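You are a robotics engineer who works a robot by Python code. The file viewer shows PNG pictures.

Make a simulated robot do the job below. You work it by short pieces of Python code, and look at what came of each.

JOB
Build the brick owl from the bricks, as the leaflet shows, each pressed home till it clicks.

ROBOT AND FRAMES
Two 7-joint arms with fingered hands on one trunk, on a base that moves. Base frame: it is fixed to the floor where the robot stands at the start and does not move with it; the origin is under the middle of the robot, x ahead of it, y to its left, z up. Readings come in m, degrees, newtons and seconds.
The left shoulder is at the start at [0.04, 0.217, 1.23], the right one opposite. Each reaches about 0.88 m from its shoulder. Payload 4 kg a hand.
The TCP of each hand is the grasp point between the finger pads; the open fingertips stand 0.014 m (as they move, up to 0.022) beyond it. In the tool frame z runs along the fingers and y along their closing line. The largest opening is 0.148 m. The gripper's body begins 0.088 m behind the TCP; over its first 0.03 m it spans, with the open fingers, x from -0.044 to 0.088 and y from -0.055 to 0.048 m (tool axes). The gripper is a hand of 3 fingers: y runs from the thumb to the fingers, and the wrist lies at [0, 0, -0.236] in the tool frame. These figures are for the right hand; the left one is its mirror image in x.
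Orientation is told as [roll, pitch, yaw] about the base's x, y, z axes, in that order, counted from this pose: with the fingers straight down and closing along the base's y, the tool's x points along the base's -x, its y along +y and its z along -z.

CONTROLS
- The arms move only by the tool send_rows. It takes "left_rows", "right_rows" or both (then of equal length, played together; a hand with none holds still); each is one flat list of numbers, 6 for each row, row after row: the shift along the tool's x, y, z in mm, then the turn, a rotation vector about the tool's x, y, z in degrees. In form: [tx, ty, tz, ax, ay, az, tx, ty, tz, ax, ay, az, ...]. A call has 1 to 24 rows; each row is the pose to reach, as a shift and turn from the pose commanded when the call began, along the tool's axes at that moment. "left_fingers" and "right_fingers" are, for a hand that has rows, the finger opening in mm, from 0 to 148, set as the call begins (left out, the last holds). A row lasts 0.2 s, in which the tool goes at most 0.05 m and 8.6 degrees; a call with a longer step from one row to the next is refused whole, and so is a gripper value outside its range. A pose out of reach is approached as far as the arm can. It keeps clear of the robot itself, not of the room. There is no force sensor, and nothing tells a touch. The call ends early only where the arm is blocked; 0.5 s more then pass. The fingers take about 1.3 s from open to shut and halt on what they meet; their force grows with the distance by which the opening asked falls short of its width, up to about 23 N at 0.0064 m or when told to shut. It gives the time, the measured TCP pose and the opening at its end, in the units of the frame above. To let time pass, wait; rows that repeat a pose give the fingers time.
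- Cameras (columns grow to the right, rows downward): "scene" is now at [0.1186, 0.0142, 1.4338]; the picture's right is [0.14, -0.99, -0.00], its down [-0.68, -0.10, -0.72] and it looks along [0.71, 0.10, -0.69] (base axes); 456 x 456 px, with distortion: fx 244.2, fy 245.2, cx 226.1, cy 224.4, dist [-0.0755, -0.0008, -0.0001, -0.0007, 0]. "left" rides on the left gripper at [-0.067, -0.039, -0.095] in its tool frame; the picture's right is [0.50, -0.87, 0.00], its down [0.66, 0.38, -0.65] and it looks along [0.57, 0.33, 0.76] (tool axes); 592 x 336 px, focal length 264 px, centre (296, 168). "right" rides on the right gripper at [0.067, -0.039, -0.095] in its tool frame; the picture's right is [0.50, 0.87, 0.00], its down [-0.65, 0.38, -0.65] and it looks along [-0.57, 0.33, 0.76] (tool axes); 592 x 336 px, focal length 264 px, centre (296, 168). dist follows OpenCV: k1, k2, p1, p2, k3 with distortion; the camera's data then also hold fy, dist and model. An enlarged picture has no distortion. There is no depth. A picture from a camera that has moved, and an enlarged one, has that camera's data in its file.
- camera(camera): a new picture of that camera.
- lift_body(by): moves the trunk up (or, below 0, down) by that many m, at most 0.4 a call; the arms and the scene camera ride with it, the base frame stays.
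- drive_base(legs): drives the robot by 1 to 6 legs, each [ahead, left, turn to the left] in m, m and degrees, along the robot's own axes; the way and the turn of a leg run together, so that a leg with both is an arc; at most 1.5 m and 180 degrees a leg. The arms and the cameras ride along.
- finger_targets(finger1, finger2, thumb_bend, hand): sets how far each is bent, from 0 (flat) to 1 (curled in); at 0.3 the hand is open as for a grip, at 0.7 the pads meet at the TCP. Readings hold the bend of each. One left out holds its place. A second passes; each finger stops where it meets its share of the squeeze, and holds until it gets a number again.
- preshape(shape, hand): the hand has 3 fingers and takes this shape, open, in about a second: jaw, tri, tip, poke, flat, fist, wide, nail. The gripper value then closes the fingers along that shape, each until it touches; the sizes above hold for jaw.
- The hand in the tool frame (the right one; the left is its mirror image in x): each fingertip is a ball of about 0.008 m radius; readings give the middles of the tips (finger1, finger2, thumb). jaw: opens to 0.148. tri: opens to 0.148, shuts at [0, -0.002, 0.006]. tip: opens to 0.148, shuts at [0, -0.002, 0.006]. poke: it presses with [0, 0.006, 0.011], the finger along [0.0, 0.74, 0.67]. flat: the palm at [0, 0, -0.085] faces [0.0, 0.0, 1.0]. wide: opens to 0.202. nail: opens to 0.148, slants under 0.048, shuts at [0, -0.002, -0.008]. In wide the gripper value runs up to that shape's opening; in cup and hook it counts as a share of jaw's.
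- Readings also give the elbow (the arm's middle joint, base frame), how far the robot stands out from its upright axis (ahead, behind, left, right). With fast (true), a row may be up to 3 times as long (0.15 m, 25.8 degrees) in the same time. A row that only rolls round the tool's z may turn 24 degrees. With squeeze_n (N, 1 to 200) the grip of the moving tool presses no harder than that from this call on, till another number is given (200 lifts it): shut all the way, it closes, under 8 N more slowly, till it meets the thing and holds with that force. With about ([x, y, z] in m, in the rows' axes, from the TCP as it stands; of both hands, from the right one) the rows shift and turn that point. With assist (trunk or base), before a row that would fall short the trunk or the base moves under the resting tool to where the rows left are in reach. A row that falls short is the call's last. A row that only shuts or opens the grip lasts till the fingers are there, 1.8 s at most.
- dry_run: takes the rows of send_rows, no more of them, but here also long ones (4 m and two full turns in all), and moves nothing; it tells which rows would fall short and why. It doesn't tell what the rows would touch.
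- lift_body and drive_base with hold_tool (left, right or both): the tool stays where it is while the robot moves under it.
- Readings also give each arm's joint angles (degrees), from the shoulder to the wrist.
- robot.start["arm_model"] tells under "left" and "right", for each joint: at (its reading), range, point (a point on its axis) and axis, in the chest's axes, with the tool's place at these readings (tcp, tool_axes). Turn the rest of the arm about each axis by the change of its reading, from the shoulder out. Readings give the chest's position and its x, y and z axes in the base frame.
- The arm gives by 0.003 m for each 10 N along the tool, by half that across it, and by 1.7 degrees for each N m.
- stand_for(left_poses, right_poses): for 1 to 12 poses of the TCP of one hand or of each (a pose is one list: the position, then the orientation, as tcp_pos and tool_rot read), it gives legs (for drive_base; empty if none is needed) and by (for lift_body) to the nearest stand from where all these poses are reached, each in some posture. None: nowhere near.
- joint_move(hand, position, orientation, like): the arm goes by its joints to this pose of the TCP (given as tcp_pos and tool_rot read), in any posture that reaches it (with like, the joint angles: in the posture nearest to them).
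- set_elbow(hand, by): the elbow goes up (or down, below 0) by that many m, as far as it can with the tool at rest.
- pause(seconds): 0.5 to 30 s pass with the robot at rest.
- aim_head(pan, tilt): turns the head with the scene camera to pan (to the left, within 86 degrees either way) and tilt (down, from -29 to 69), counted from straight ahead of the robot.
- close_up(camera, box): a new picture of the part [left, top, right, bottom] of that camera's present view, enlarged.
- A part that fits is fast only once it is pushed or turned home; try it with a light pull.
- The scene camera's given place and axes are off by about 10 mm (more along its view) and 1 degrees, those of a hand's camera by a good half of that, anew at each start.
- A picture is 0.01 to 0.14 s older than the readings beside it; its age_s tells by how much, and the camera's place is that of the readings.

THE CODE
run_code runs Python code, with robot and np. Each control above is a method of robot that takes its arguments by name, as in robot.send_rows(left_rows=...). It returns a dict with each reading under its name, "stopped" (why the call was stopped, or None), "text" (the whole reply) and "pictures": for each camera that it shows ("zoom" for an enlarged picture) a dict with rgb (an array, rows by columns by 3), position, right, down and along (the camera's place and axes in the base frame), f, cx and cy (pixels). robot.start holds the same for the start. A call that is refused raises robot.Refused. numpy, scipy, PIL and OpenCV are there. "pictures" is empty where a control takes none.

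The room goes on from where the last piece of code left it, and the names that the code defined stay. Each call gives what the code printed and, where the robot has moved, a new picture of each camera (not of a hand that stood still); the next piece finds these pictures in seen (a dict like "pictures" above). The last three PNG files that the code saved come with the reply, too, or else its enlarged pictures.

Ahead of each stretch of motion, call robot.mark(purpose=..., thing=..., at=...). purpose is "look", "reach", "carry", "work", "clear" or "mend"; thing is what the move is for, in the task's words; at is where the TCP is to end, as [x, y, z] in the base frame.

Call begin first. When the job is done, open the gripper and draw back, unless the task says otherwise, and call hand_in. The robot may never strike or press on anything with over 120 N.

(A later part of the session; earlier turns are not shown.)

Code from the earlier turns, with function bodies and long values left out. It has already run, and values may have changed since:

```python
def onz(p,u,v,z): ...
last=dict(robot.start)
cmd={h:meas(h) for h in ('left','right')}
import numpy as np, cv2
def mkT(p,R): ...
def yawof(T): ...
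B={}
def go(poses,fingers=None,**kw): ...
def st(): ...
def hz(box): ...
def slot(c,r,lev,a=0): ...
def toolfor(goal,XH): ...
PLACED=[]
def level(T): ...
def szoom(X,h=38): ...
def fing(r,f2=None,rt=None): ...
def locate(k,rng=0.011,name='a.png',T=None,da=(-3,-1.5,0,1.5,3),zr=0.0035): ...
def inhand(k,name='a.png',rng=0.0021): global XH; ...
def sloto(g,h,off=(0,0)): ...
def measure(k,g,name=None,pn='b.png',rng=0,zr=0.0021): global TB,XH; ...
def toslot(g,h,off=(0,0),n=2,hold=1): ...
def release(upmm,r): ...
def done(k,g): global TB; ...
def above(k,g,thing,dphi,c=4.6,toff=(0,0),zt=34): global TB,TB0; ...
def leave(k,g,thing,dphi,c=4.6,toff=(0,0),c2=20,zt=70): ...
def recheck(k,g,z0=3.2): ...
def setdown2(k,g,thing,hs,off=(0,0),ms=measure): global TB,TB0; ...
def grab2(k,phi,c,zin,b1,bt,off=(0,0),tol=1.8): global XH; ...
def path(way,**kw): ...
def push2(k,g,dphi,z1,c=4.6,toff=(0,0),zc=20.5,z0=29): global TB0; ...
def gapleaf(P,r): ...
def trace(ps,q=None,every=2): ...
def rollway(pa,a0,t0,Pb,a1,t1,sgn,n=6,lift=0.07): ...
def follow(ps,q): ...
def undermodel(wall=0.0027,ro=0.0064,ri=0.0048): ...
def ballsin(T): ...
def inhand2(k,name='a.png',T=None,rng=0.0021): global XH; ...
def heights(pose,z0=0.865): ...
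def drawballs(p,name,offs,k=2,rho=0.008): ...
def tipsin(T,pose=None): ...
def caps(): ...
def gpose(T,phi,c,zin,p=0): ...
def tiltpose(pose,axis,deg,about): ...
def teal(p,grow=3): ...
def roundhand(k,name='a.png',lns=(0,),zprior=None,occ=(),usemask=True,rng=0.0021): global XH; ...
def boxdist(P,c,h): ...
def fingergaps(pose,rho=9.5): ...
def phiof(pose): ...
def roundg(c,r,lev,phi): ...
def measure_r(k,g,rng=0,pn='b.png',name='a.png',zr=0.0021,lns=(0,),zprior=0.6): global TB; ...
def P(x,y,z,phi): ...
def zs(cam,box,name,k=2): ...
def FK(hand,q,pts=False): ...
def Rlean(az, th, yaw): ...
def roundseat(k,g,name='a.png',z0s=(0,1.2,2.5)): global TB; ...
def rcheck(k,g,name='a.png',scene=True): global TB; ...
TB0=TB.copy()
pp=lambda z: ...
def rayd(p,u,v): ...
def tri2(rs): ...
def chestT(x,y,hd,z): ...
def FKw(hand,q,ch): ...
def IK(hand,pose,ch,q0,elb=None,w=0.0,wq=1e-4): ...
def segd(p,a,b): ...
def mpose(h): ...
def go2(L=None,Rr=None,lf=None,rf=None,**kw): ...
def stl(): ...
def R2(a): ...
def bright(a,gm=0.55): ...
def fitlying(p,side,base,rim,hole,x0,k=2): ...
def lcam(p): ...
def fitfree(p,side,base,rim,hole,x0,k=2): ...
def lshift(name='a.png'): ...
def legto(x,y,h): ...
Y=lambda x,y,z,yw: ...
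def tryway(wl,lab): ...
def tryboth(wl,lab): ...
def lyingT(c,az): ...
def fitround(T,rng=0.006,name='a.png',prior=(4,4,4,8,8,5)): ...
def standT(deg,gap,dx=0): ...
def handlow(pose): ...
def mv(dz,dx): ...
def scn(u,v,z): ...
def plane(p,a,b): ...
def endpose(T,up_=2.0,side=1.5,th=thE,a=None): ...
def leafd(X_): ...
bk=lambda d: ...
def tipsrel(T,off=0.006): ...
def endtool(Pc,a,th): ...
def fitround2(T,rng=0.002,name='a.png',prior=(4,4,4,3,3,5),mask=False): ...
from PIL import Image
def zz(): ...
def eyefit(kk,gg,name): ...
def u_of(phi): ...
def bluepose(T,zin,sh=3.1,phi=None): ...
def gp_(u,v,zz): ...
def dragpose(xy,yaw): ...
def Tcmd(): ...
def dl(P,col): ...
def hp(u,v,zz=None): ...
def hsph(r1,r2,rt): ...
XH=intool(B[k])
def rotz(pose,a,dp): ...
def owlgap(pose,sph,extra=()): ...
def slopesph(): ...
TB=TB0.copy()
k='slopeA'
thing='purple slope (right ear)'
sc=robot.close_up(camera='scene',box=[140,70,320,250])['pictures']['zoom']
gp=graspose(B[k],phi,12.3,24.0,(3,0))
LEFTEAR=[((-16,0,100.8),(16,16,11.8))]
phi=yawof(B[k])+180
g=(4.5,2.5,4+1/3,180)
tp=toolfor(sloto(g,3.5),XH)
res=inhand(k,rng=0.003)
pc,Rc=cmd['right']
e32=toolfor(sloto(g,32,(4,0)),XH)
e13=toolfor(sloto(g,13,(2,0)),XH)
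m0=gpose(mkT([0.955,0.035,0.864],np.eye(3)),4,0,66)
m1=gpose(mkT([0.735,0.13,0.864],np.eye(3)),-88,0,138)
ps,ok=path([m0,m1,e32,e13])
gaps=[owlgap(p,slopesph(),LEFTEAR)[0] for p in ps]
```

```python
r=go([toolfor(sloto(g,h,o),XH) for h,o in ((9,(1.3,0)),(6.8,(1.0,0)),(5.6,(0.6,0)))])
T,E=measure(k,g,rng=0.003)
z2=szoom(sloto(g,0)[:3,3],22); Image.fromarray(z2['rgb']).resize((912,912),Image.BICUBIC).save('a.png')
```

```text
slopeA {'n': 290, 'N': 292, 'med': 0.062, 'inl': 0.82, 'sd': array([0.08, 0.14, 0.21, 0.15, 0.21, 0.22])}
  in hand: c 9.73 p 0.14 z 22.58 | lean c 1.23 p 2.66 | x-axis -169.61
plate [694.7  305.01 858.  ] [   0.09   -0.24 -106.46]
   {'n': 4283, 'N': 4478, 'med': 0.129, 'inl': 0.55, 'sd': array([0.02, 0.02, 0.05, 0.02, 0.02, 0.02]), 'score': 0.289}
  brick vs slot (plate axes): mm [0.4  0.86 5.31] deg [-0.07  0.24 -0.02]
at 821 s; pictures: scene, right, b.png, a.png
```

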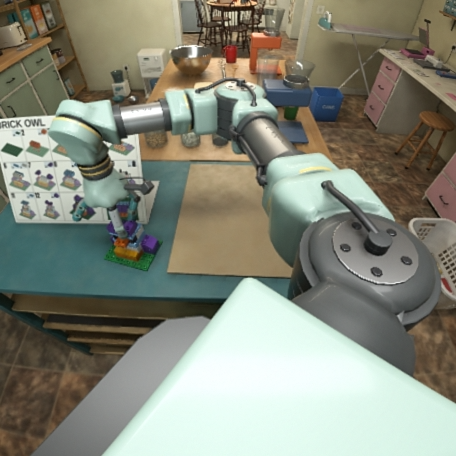

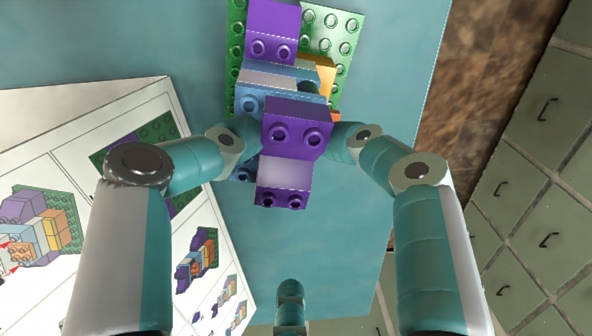

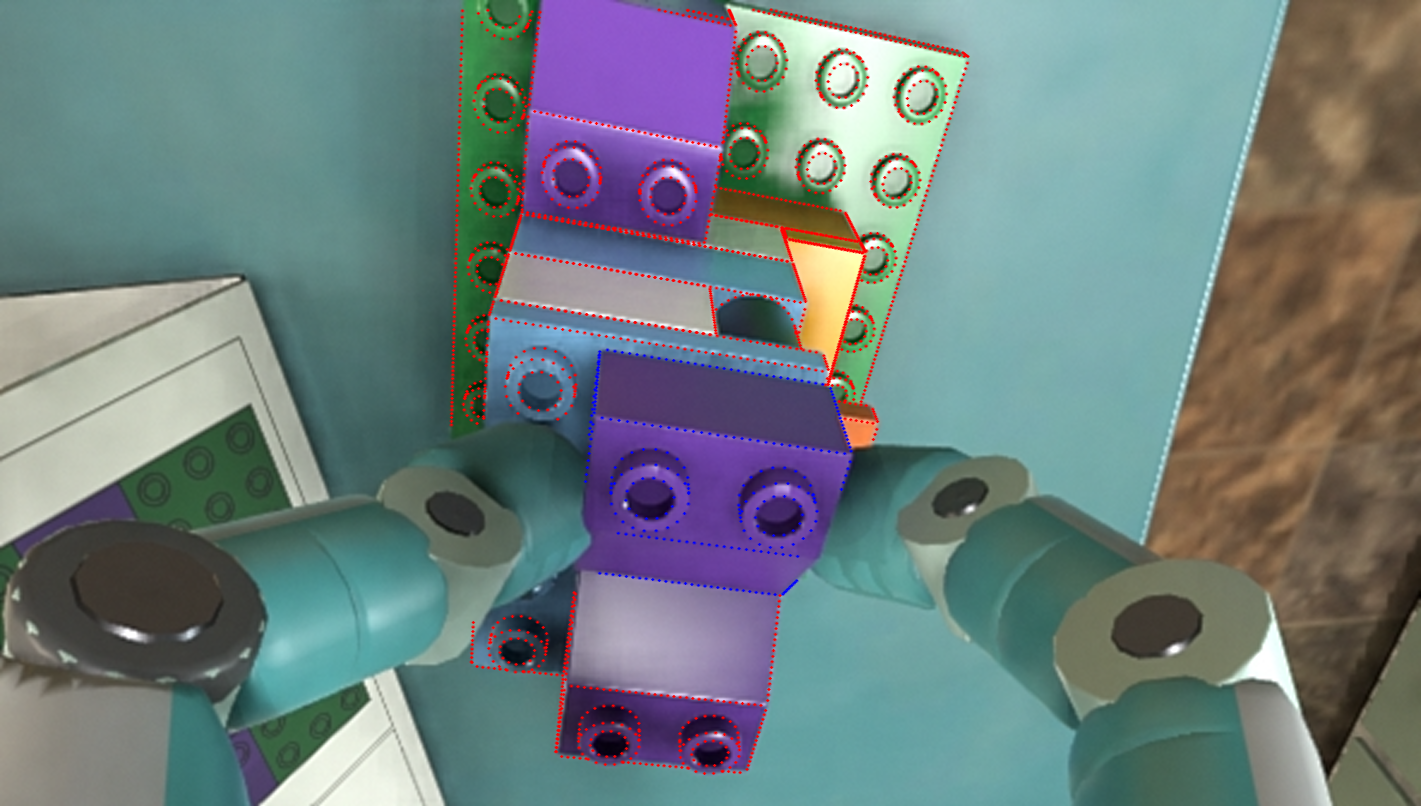

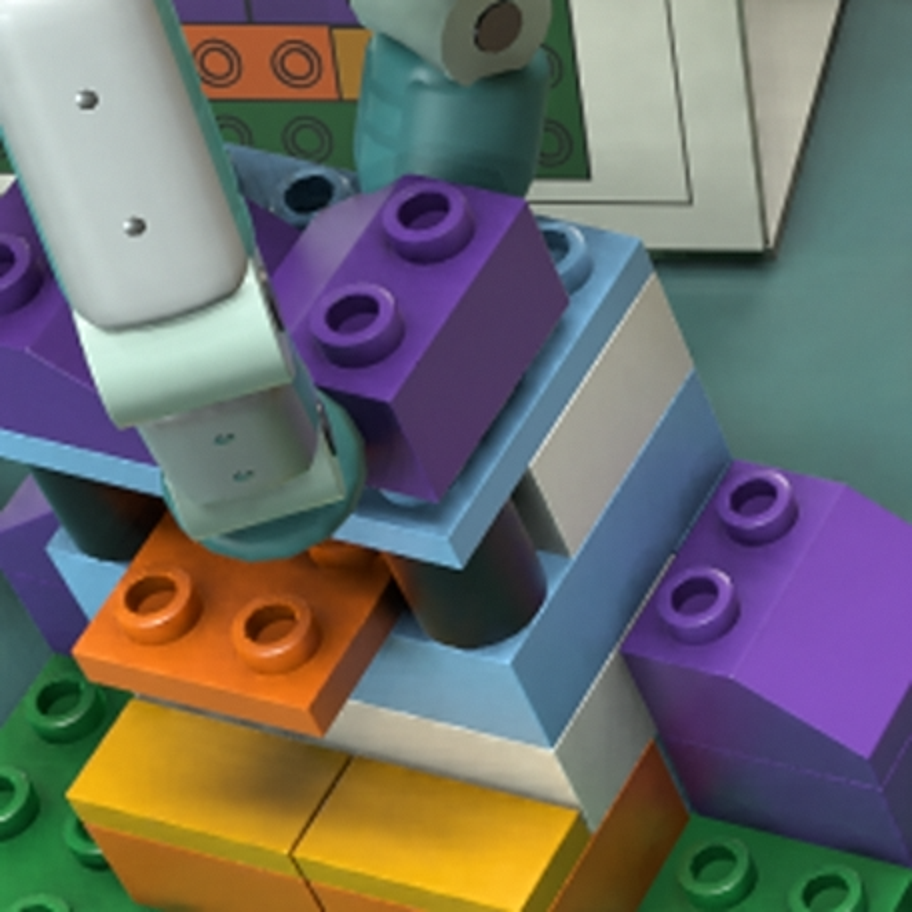

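```python
E,f=setdown2(k,g,thing,[5.3,4.8,3.9,2.7,1.4,1.4],off=(0.1,-0.1))
z2=szoom(sloto(g,0)[:3,3],22); Image.fromarray(z2['rgb']).resize((912,912),Image.BICUBIC).save('a.png')
```

```text
tcp [692.9 299.7 973.4] err [ 0.6 -0.4  2.6] roterr [ 0.37  0.18 -0.01] rot [1.9, 2.4, 54.0] w 0.0276 bend [0.61, 0.05, 0.61]
 tips r [ 23.1 110.1  22.3] z [  7.  -12.2   5.2] q [84.0, 44.7, -84.5, 103.2, -127.6, 112.2, 109.9] t 822.3
slopeA {'n': 291, 'N': 292, 'med': 0.056, 'inl': 0.87, 'sd': array([0.08, 0.13, 0.2 , 0.15, 0.21, 0.21])}
  in hand: c 9.66 p 0.21 z 22.26 | lean c 1.05 p 3.86 | x-axis -169.64
plate [695.42 304.24 856.04] [   0.14   -0.53 -106.45]
   {'n': 4213, 'N': 4402, 'med': 0.134, 'inl': 0.52, 'sd': array([0.02, 0.02, 0.05, 0.02, 0.02, 0.02]), 'score': 0.286}
  brick vs slot (plate axes): mm [-0.02 -0.99  3.61] deg [1.16 0.33 0.02]
force ~ 6.5
at 822 s; pictures: scene, b.png, a.png
```

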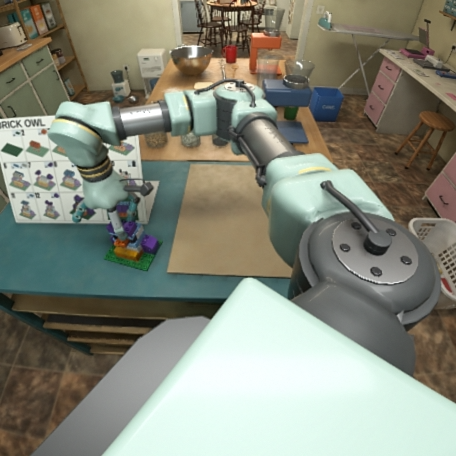

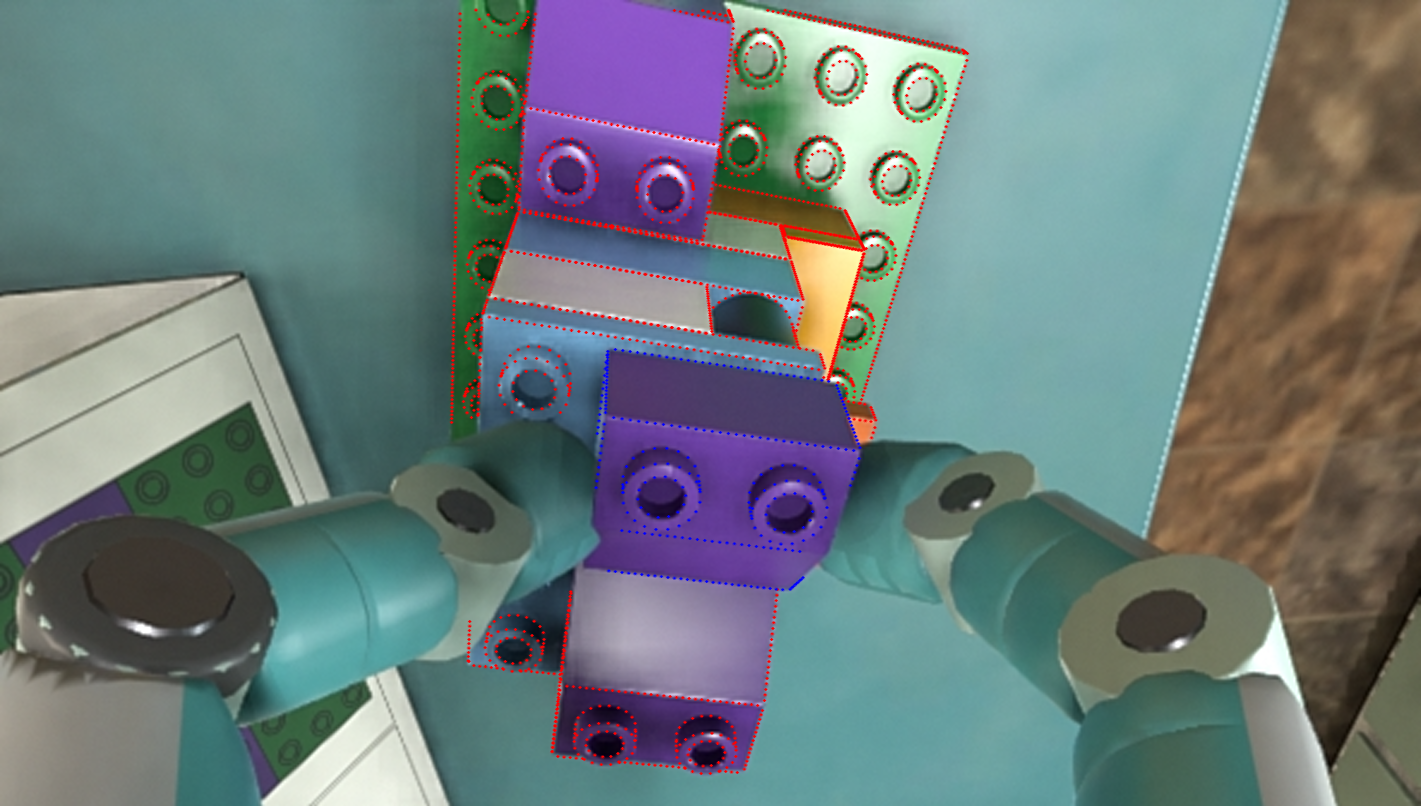

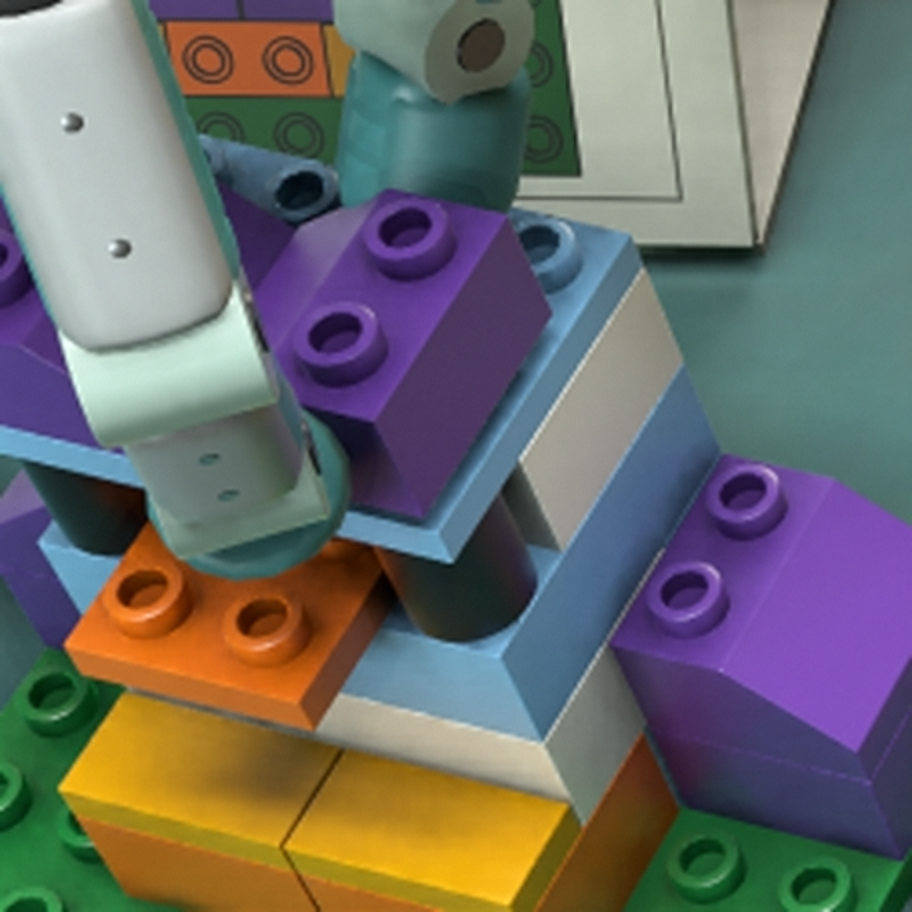

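```python
z0=TB0[2,3]
toslot(g,2.9,(0,0),n=2,hold=2)
T,E=measure(k,g)
f=(z0-TB[2,3])/0.0003; print(f)
TB0=level(TB); TB0[2,3]=z0
z2=szoom(sloto(g,0)[:3,3],22); Image.fromarray(z2['rgb']).resize((912,912),Image.BICUBIC).save('a.png')
```

```text
slopeA {'n': 293, 'N': 297, 'med': 0.055, 'inl': 0.85, 'sd': array([0.08, 0.14, 0.2 , 0.15, 0.2 , 0.21])}
  in hand: c 9.51 p 0.58 z 21.97 | lean c 0.43 p 4.17 | x-axis -169.29
plate [694.96 304.61 856.35] [  -0.03   -0.4  -106.51]
   {'n': 4248, 'N': 4447, 'med': 0.128, 'inl': 0.54, 'sd': array([0.02, 0.02, 0.05, 0.02, 0.02, 0.02]), 'score': 0.288}
  brick vs slot (plate axes): mm [-0.04 -0.08  2.94] deg [ 0.59 -0.68 -0.25]
5.510533046659828
at 823 s; pictures: scene, b.png, a.png
```

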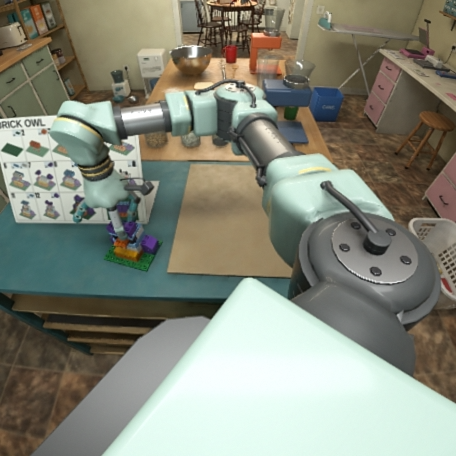

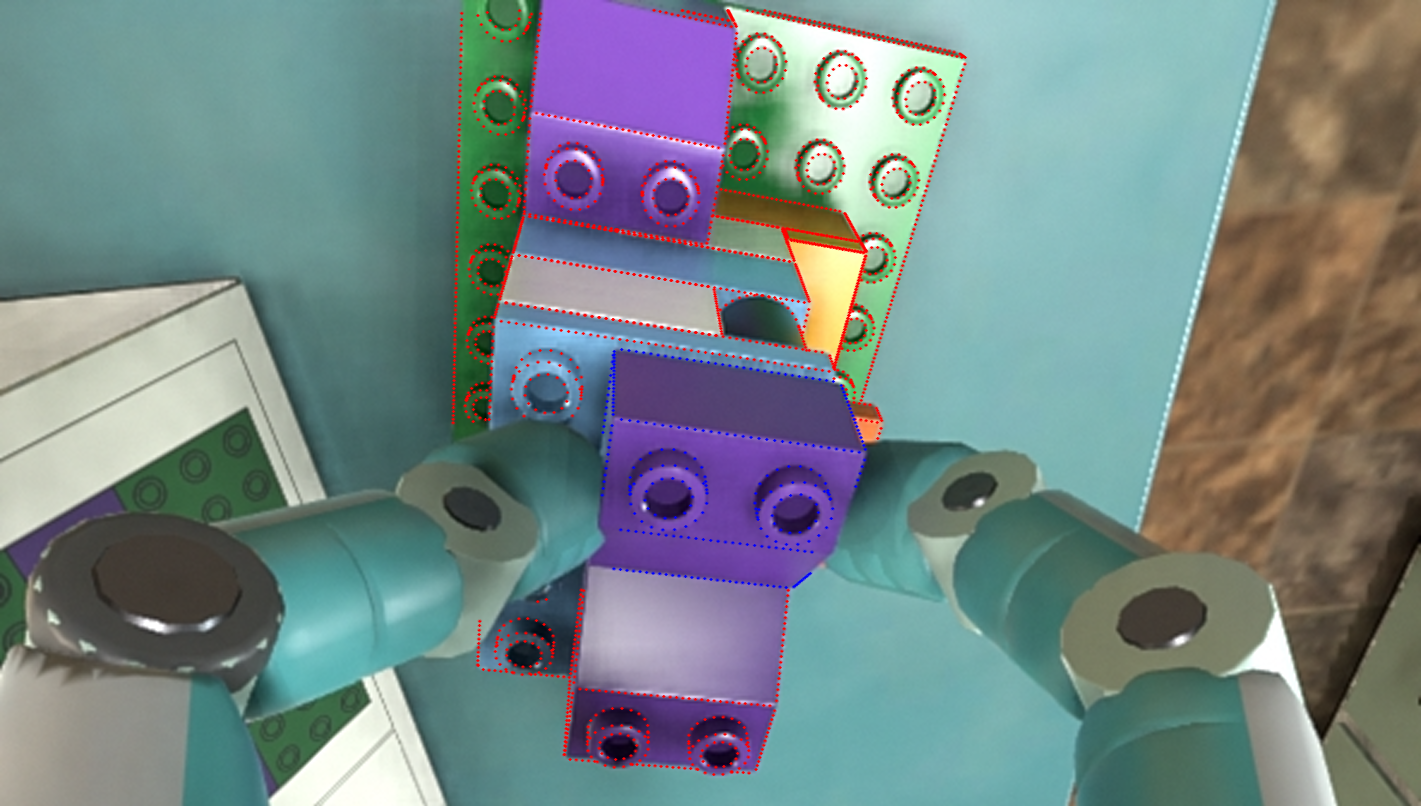

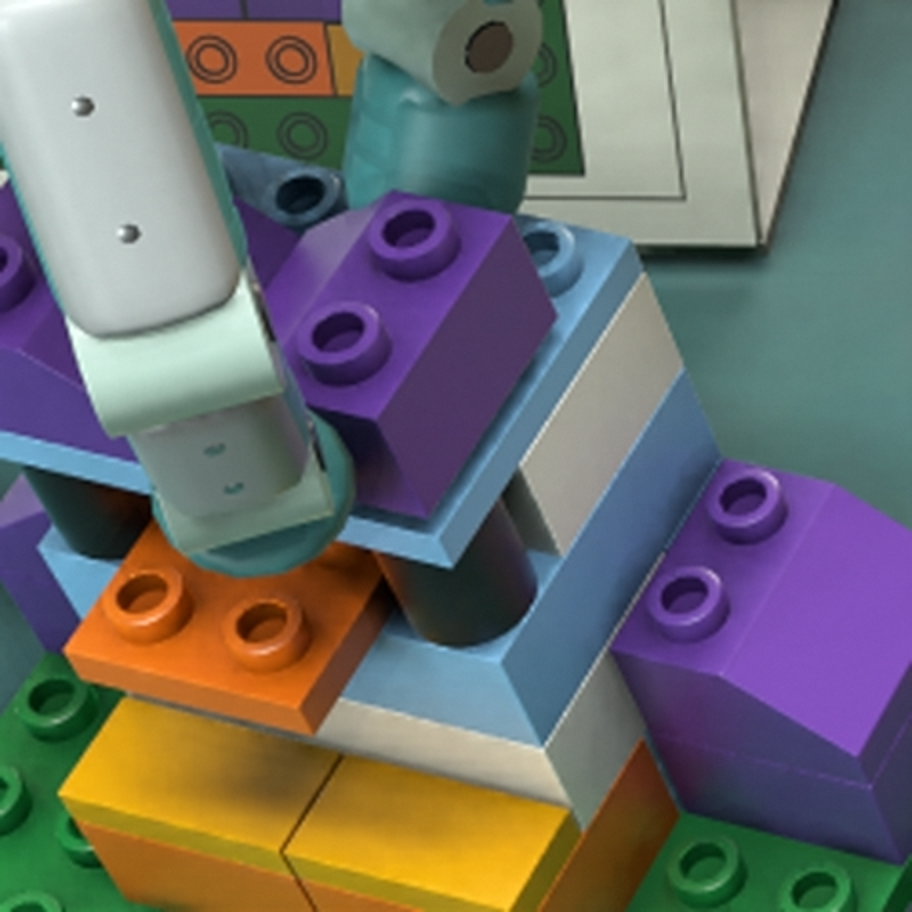

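```python
release(f*0.3,33)
TB=TB0.copy()
E=above(k,g,thing,0,4.6,(3.0,0))
recheck(k,g,3.0)
```

```text
plate [695.56 304.17 857.27] [   0.11   -0.26 -105.54]
   {'n': 5532, 'N': 5662, 'med': 0.133, 'inl': 0.54, 'sd': array([0.02, 0.02, 0.04, 0.02, 0.02, 0.02]), 'score': 0.294}
slopeA {'n': 336, 'N': 338, 'med': 0.054, 'inl': 0.85, 'sd': array([0.08, 0.13, 0.22, 0.16, 0.22, 0.17]), 'score': 0.22}
  brick vs slot: mm [0.12 0.15 3.05] deg [-0.16  0.73 -0.08]
{'n': 271, 'N': 338, 'med': 0.072, 'inl': 0.64, 'sd': array([0.08, 0.14, 0.23, 0.2 , 0.26, 0.19])}
  brick vs slot: mm [0.04 0.28 3.48] deg [-0.4  -2.34 -0.09]
at 826 s; pictures: scene, right, a.png
```

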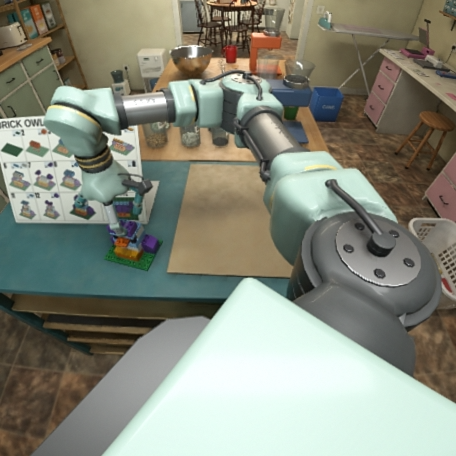

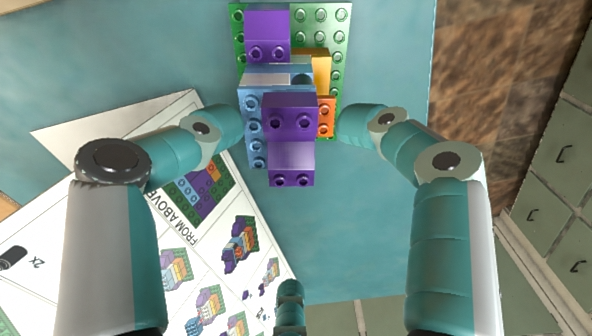

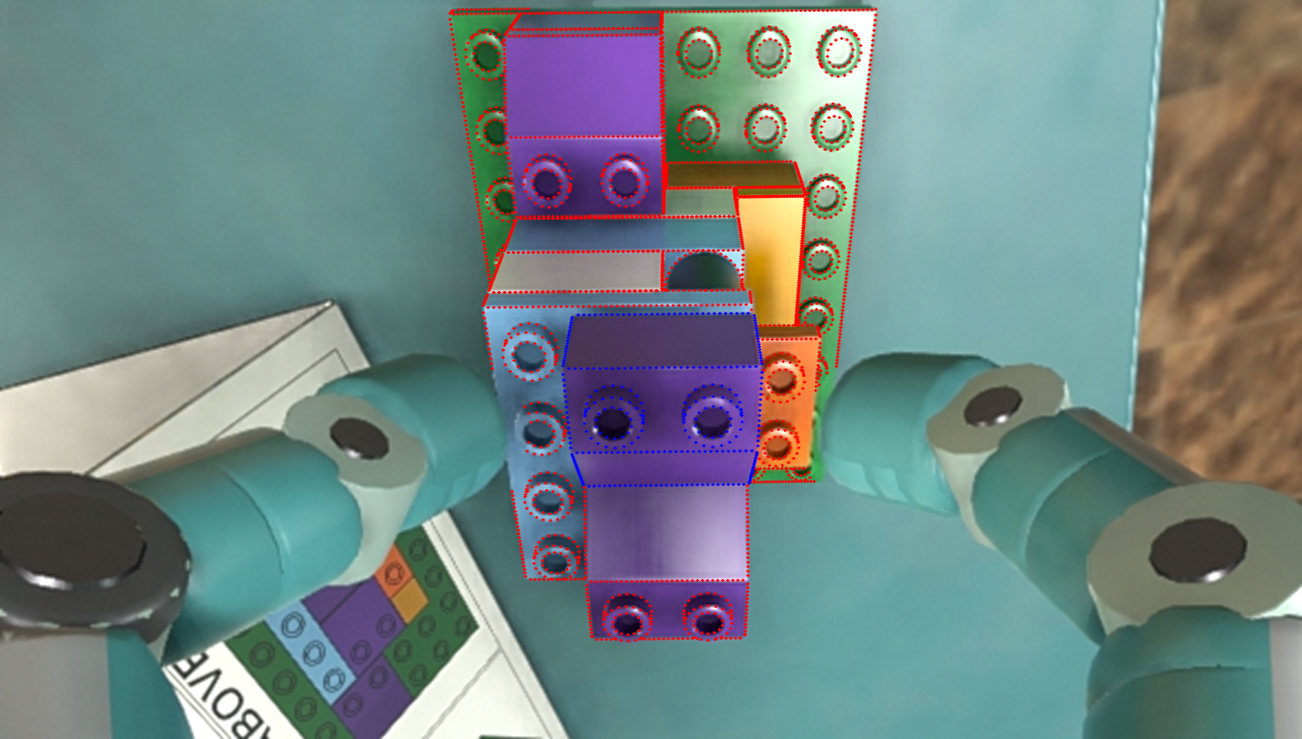

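```python
f=push2(k,g,0,8.5,4.6,(3.0,0),zc=22,z0=29)
z2=szoom(sloto(g,0)[:3,3],20); Image.fromarray(z2['rgb']).resize((912,912),Image.BICUBIC).save('a.png')
p_=hz([215,40,375,190]); Image.fromarray(p_['rgb']).resize((1184,672),Image.BICUBIC).save('b.png')
```

```text
tcp [691.3 288.1 987.1] err [-0.4 -2.2 13.1] roterr [ 0.14 -0.28  0.04] rot [-0.1, -0.3, 44.5] w 0.0002 bend [0.7, 0.05, 0.73]
 tips r [  8.7 110.1   5.4] z [  6.6 -12.2   6.3] q [84.9, 46.1, -83.5, 107.2, -130.9, 114.9, 120.5] t 830.0
plate [694.33 305.15 843.67] [  -0.22   -0.33 -105.76]
   {'n': 5189, 'N': 5327, 'med': 0.142, 'inl': 0.51, 'sd': array([0.02, 0.02, 0.05, 0.02, 0.02, 0.02]), 'score': 0.296}
  in hand: c 0.47 p 1.17 z 41.21 | lean c -0.33 p -0.22 | x-axis -179.78
force 45.3
at 830 s; pictures: scene, right, a.png, b.png
```

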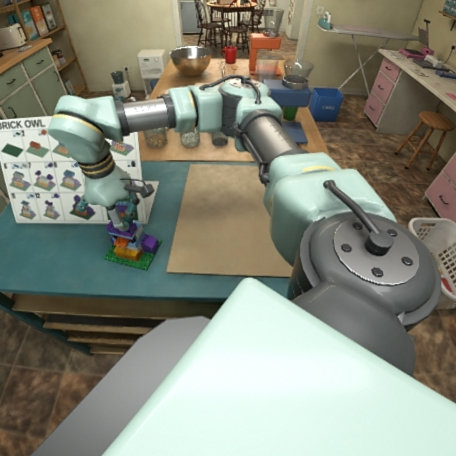

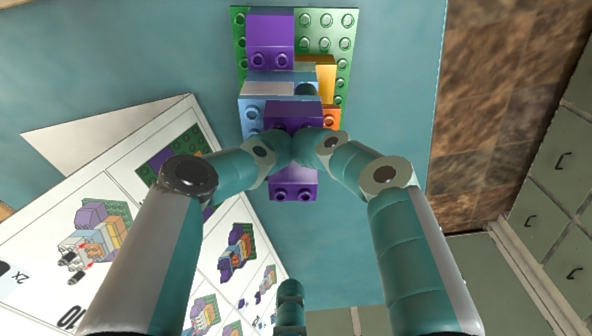

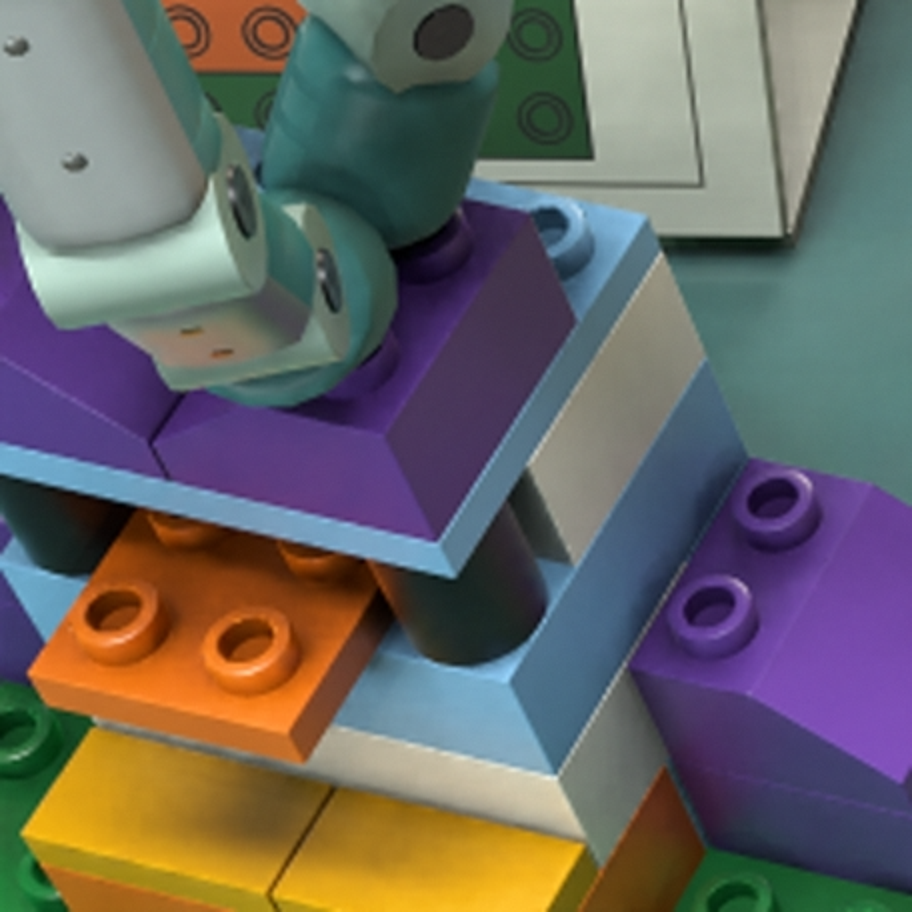

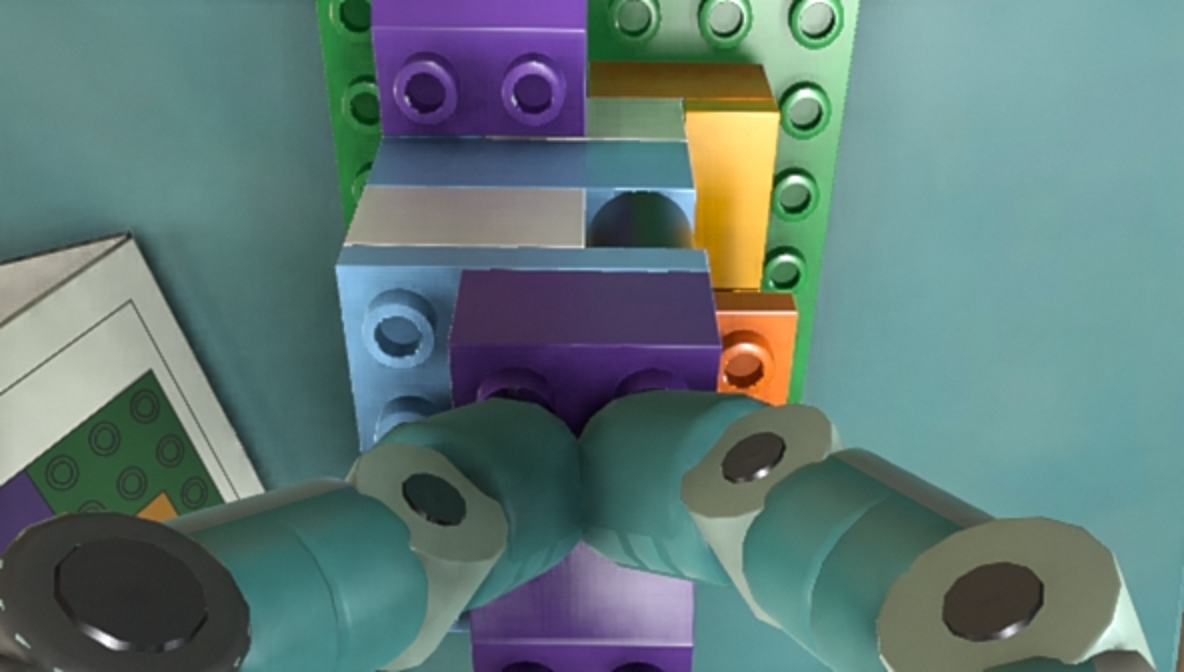

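```python
TB=TB0.copy()
res=leave(k,g,thing,0,4.6,(3.0,0),c2=14,zt=62)
```

```text
plate [695.38 304.8  857.32] [   0.14   -0.05 -105.87]
   {'n': 4570, 'N': 4675, 'med': 0.122, 'inl': 0.58, 'sd': array([0.01, 0.02, 0.06, 0.02, 0.02, 0.02]), 'score': 0.29}
slopeA {'n': 296, 'N': 307, 'med': 0.056, 'inl': 0.9, 'sd': array([0.08, 0.16, 0.3 , 0.18, 0.24, 0.17]), 'score': 0.248}
  brick vs slot: mm [-0.04  0.22  0.01] deg [0.44 0.01 0.08]
scene plate 0.153 0.48 [-0.0028  0.0035  0.0149]
  seat hand z 0.90 corners [0.68 0.64 1.16 1.11] n 331 med 0.075
  seat scene z -0.03 corners [ 0.   -0.02 -0.04 -0.06] n 716 med 0.146
  seat both z 0.08 corners [0.09 0.01 0.14 0.06] n 1045 med 0.122
at 832 s; pictures: scene, right, b.png, c.png
```

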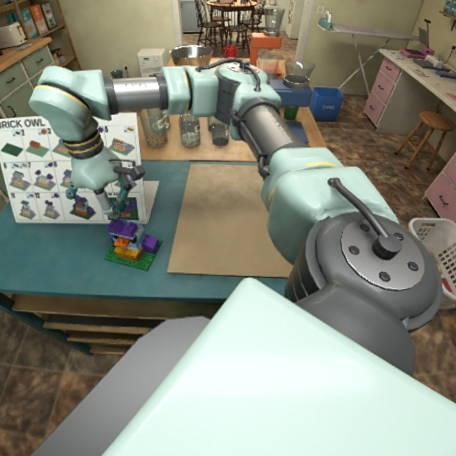

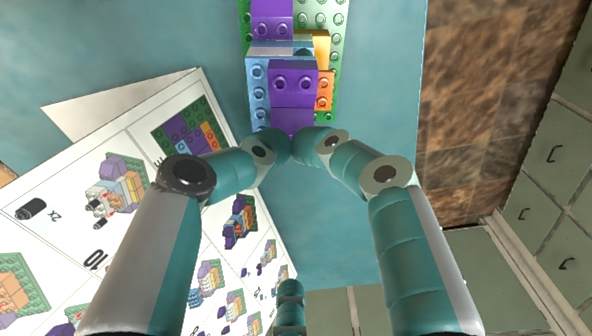

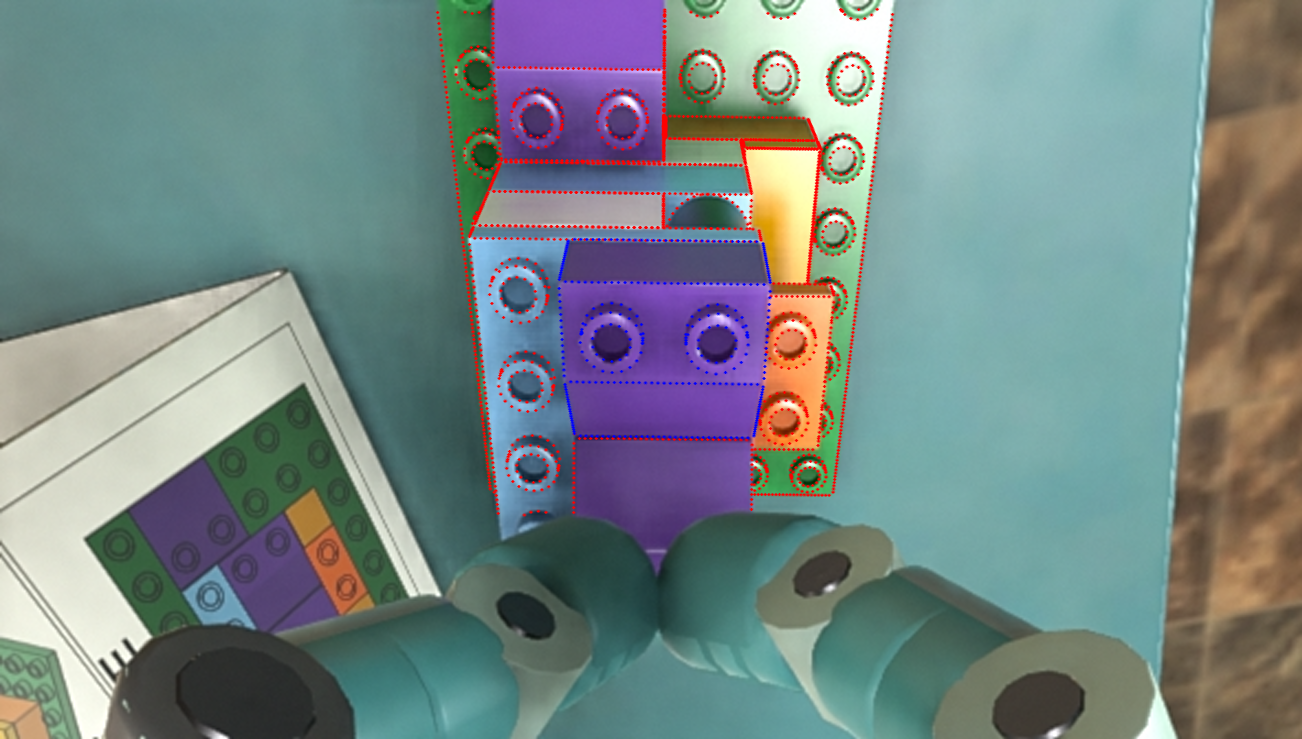

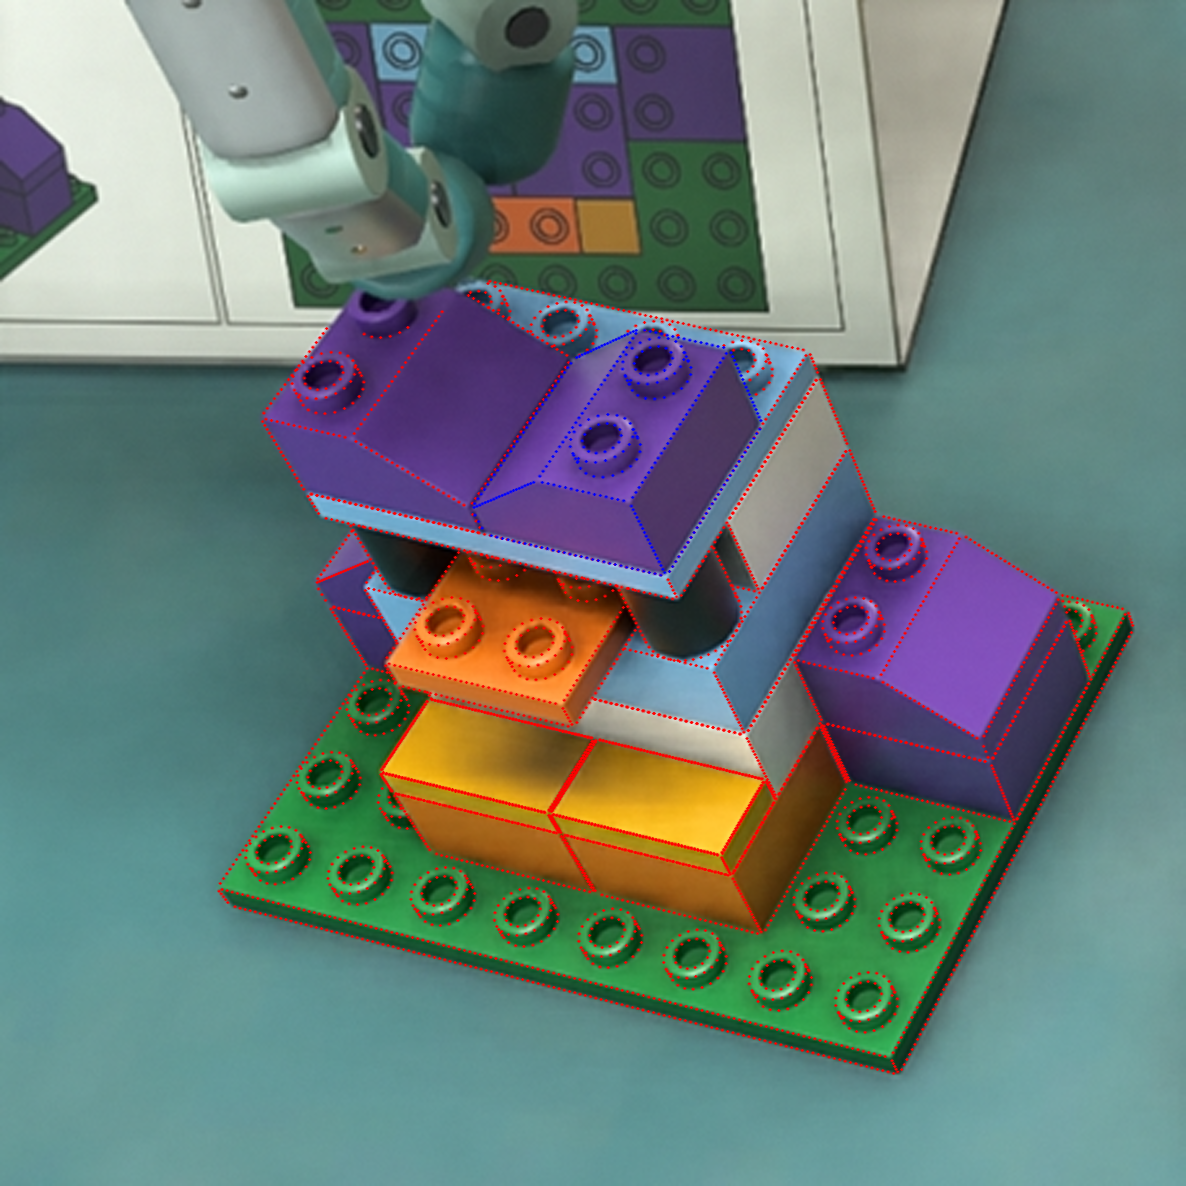

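```python
done(k,g)
endp=gpose(mkT([0.66,0.0,0.864],np.eye(3)),-75,0,260)
pc,Rc=cmd['right']
m=(pc+np.array([-0.008,-0.04,0.035]),Rc)
ps,ok=path([m,endp]); print(ok,len(ps))
robot.mark(purpose='clear',thing='brick owl',at=[float(v) for v in np.round(endp[0],3)])
assert ok
r=go(ps,fingers=148)
st()
r=robot.preshape(shape='jaw',hand='left')
print(r['left_gripper_width'],r['right_gripper_width'],r['right_shape'],r['left_tcp_pos'],r['right_tcp_pos'])
z2=robot.close_up(camera='scene',box=[62,180,172,290])['pictures']['zoom']; Image.fromarray(z2['rgb']).resize((1140,1140),Image.BICUBIC).save('a.png')
z2=szoom((TB@np.array([0,0,0.055,1]))[:3],32); Image.fromarray(bright(z2['rgb'],0.8)).resize((1140,1140),Image.BICUBIC).save('b.png')
```

```text
rows 11 leaflet gap 145
True 11
tcp [ 661.3   -1.9 1123.1] err [ 1.3 -1.9 -0.9] roterr [ 0.39 -0.1  -0.3 ] rot [0.0, -0.4, 74.7] w 0.1478 bend [0.3, 0.3, 0.3]
 tips r [81.4 82.4 82.4] z [6.3 6.1 5.5] q [111.4, 90.1, -75.5, 141.4, -118.2, 144.5, 67.1] t 834.5
0.141 0.1478 jaw [0.1031, 0.5972, 1.0936] [0.6614, -0.0016, 1.1231]
at 835 s; pictures: scene, right, left, a.png, b.png
```

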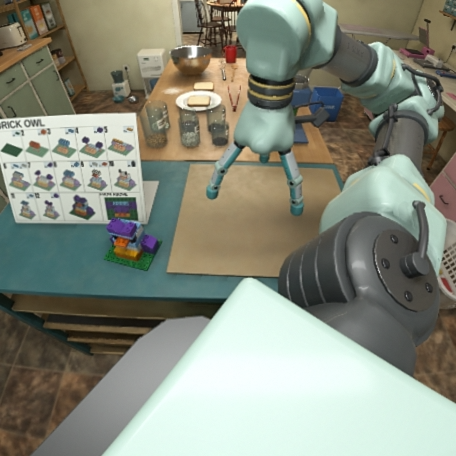

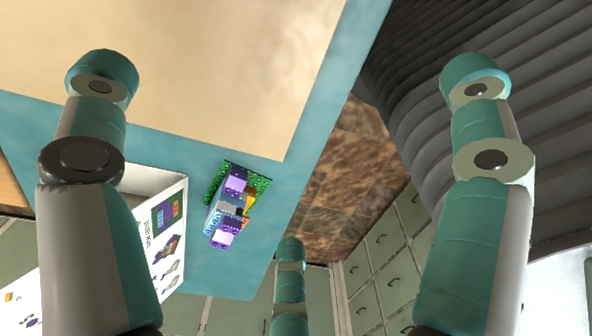

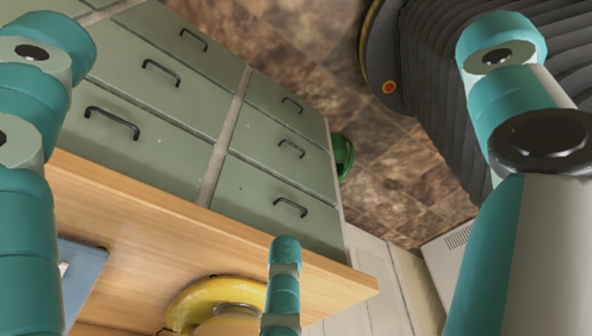

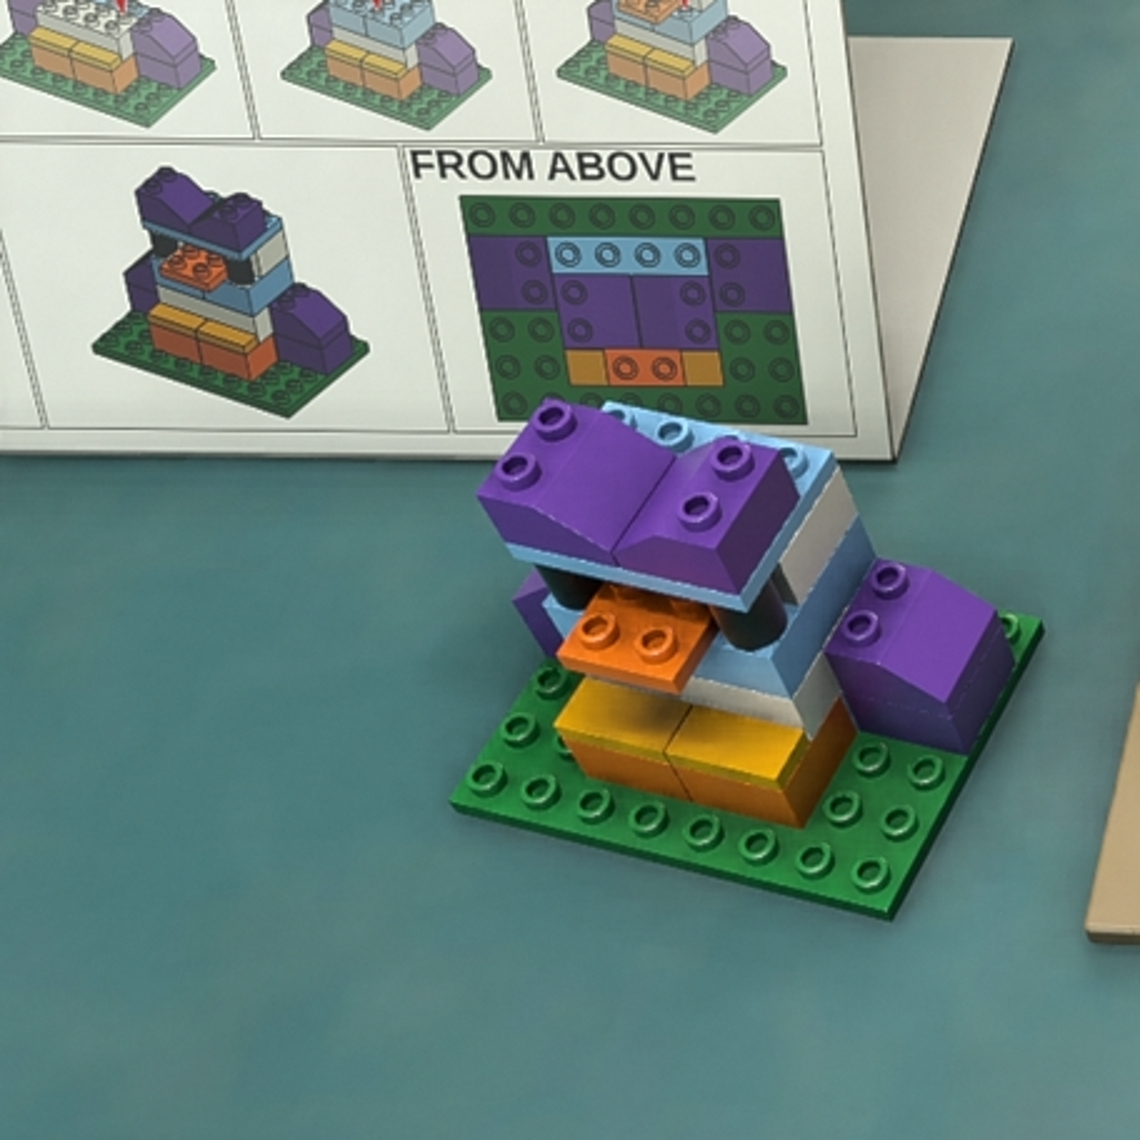

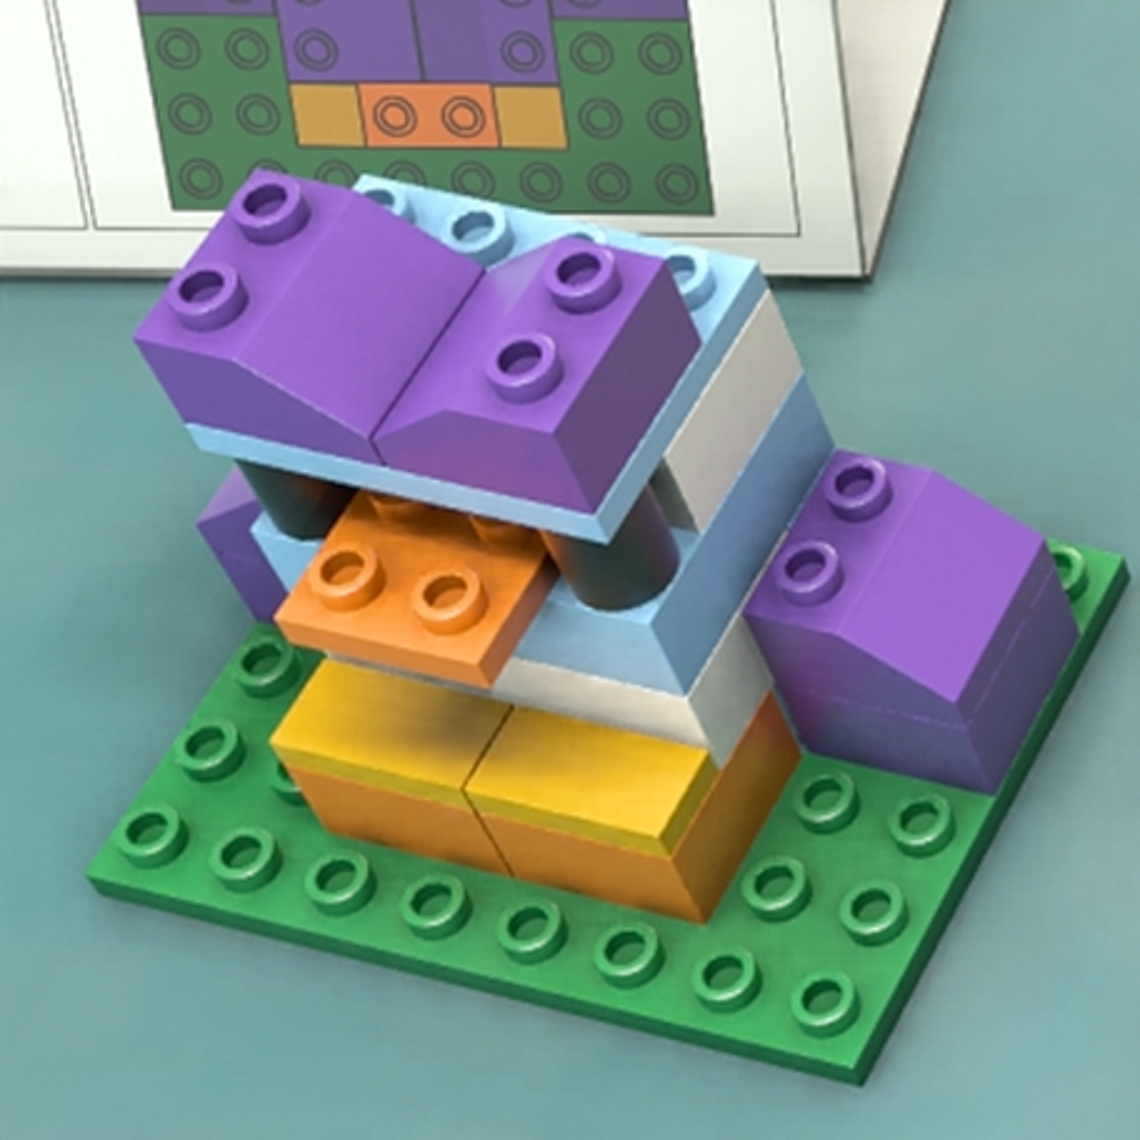

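```python
p_=hz([187,152,287,256]); Image.fromarray(p_['rgb']).resize((1776,1008),Image.BICUBIC).rotate(200,expand=False).save('a.png')
print(len(PLACED),[n for n,_ in PLACED]); print(np.round(TB[:3,3],4),yawof(TB))
```

```text
20 ['o22', 'o22b', 'b24', 'p22b', 'p22a', 'tile1', 'tile2', 'b14', 'w24b', 'slopeC', 'slopeD', 'b23a', 'b23b', 'oplate', 'w24a', 'blk2', 'blk1', 'b34', 'slopeB', 'slopeA']
[0.6954 0.3048 0.8573] -105.86840725751495
at 835 s; pictures: a.png
```

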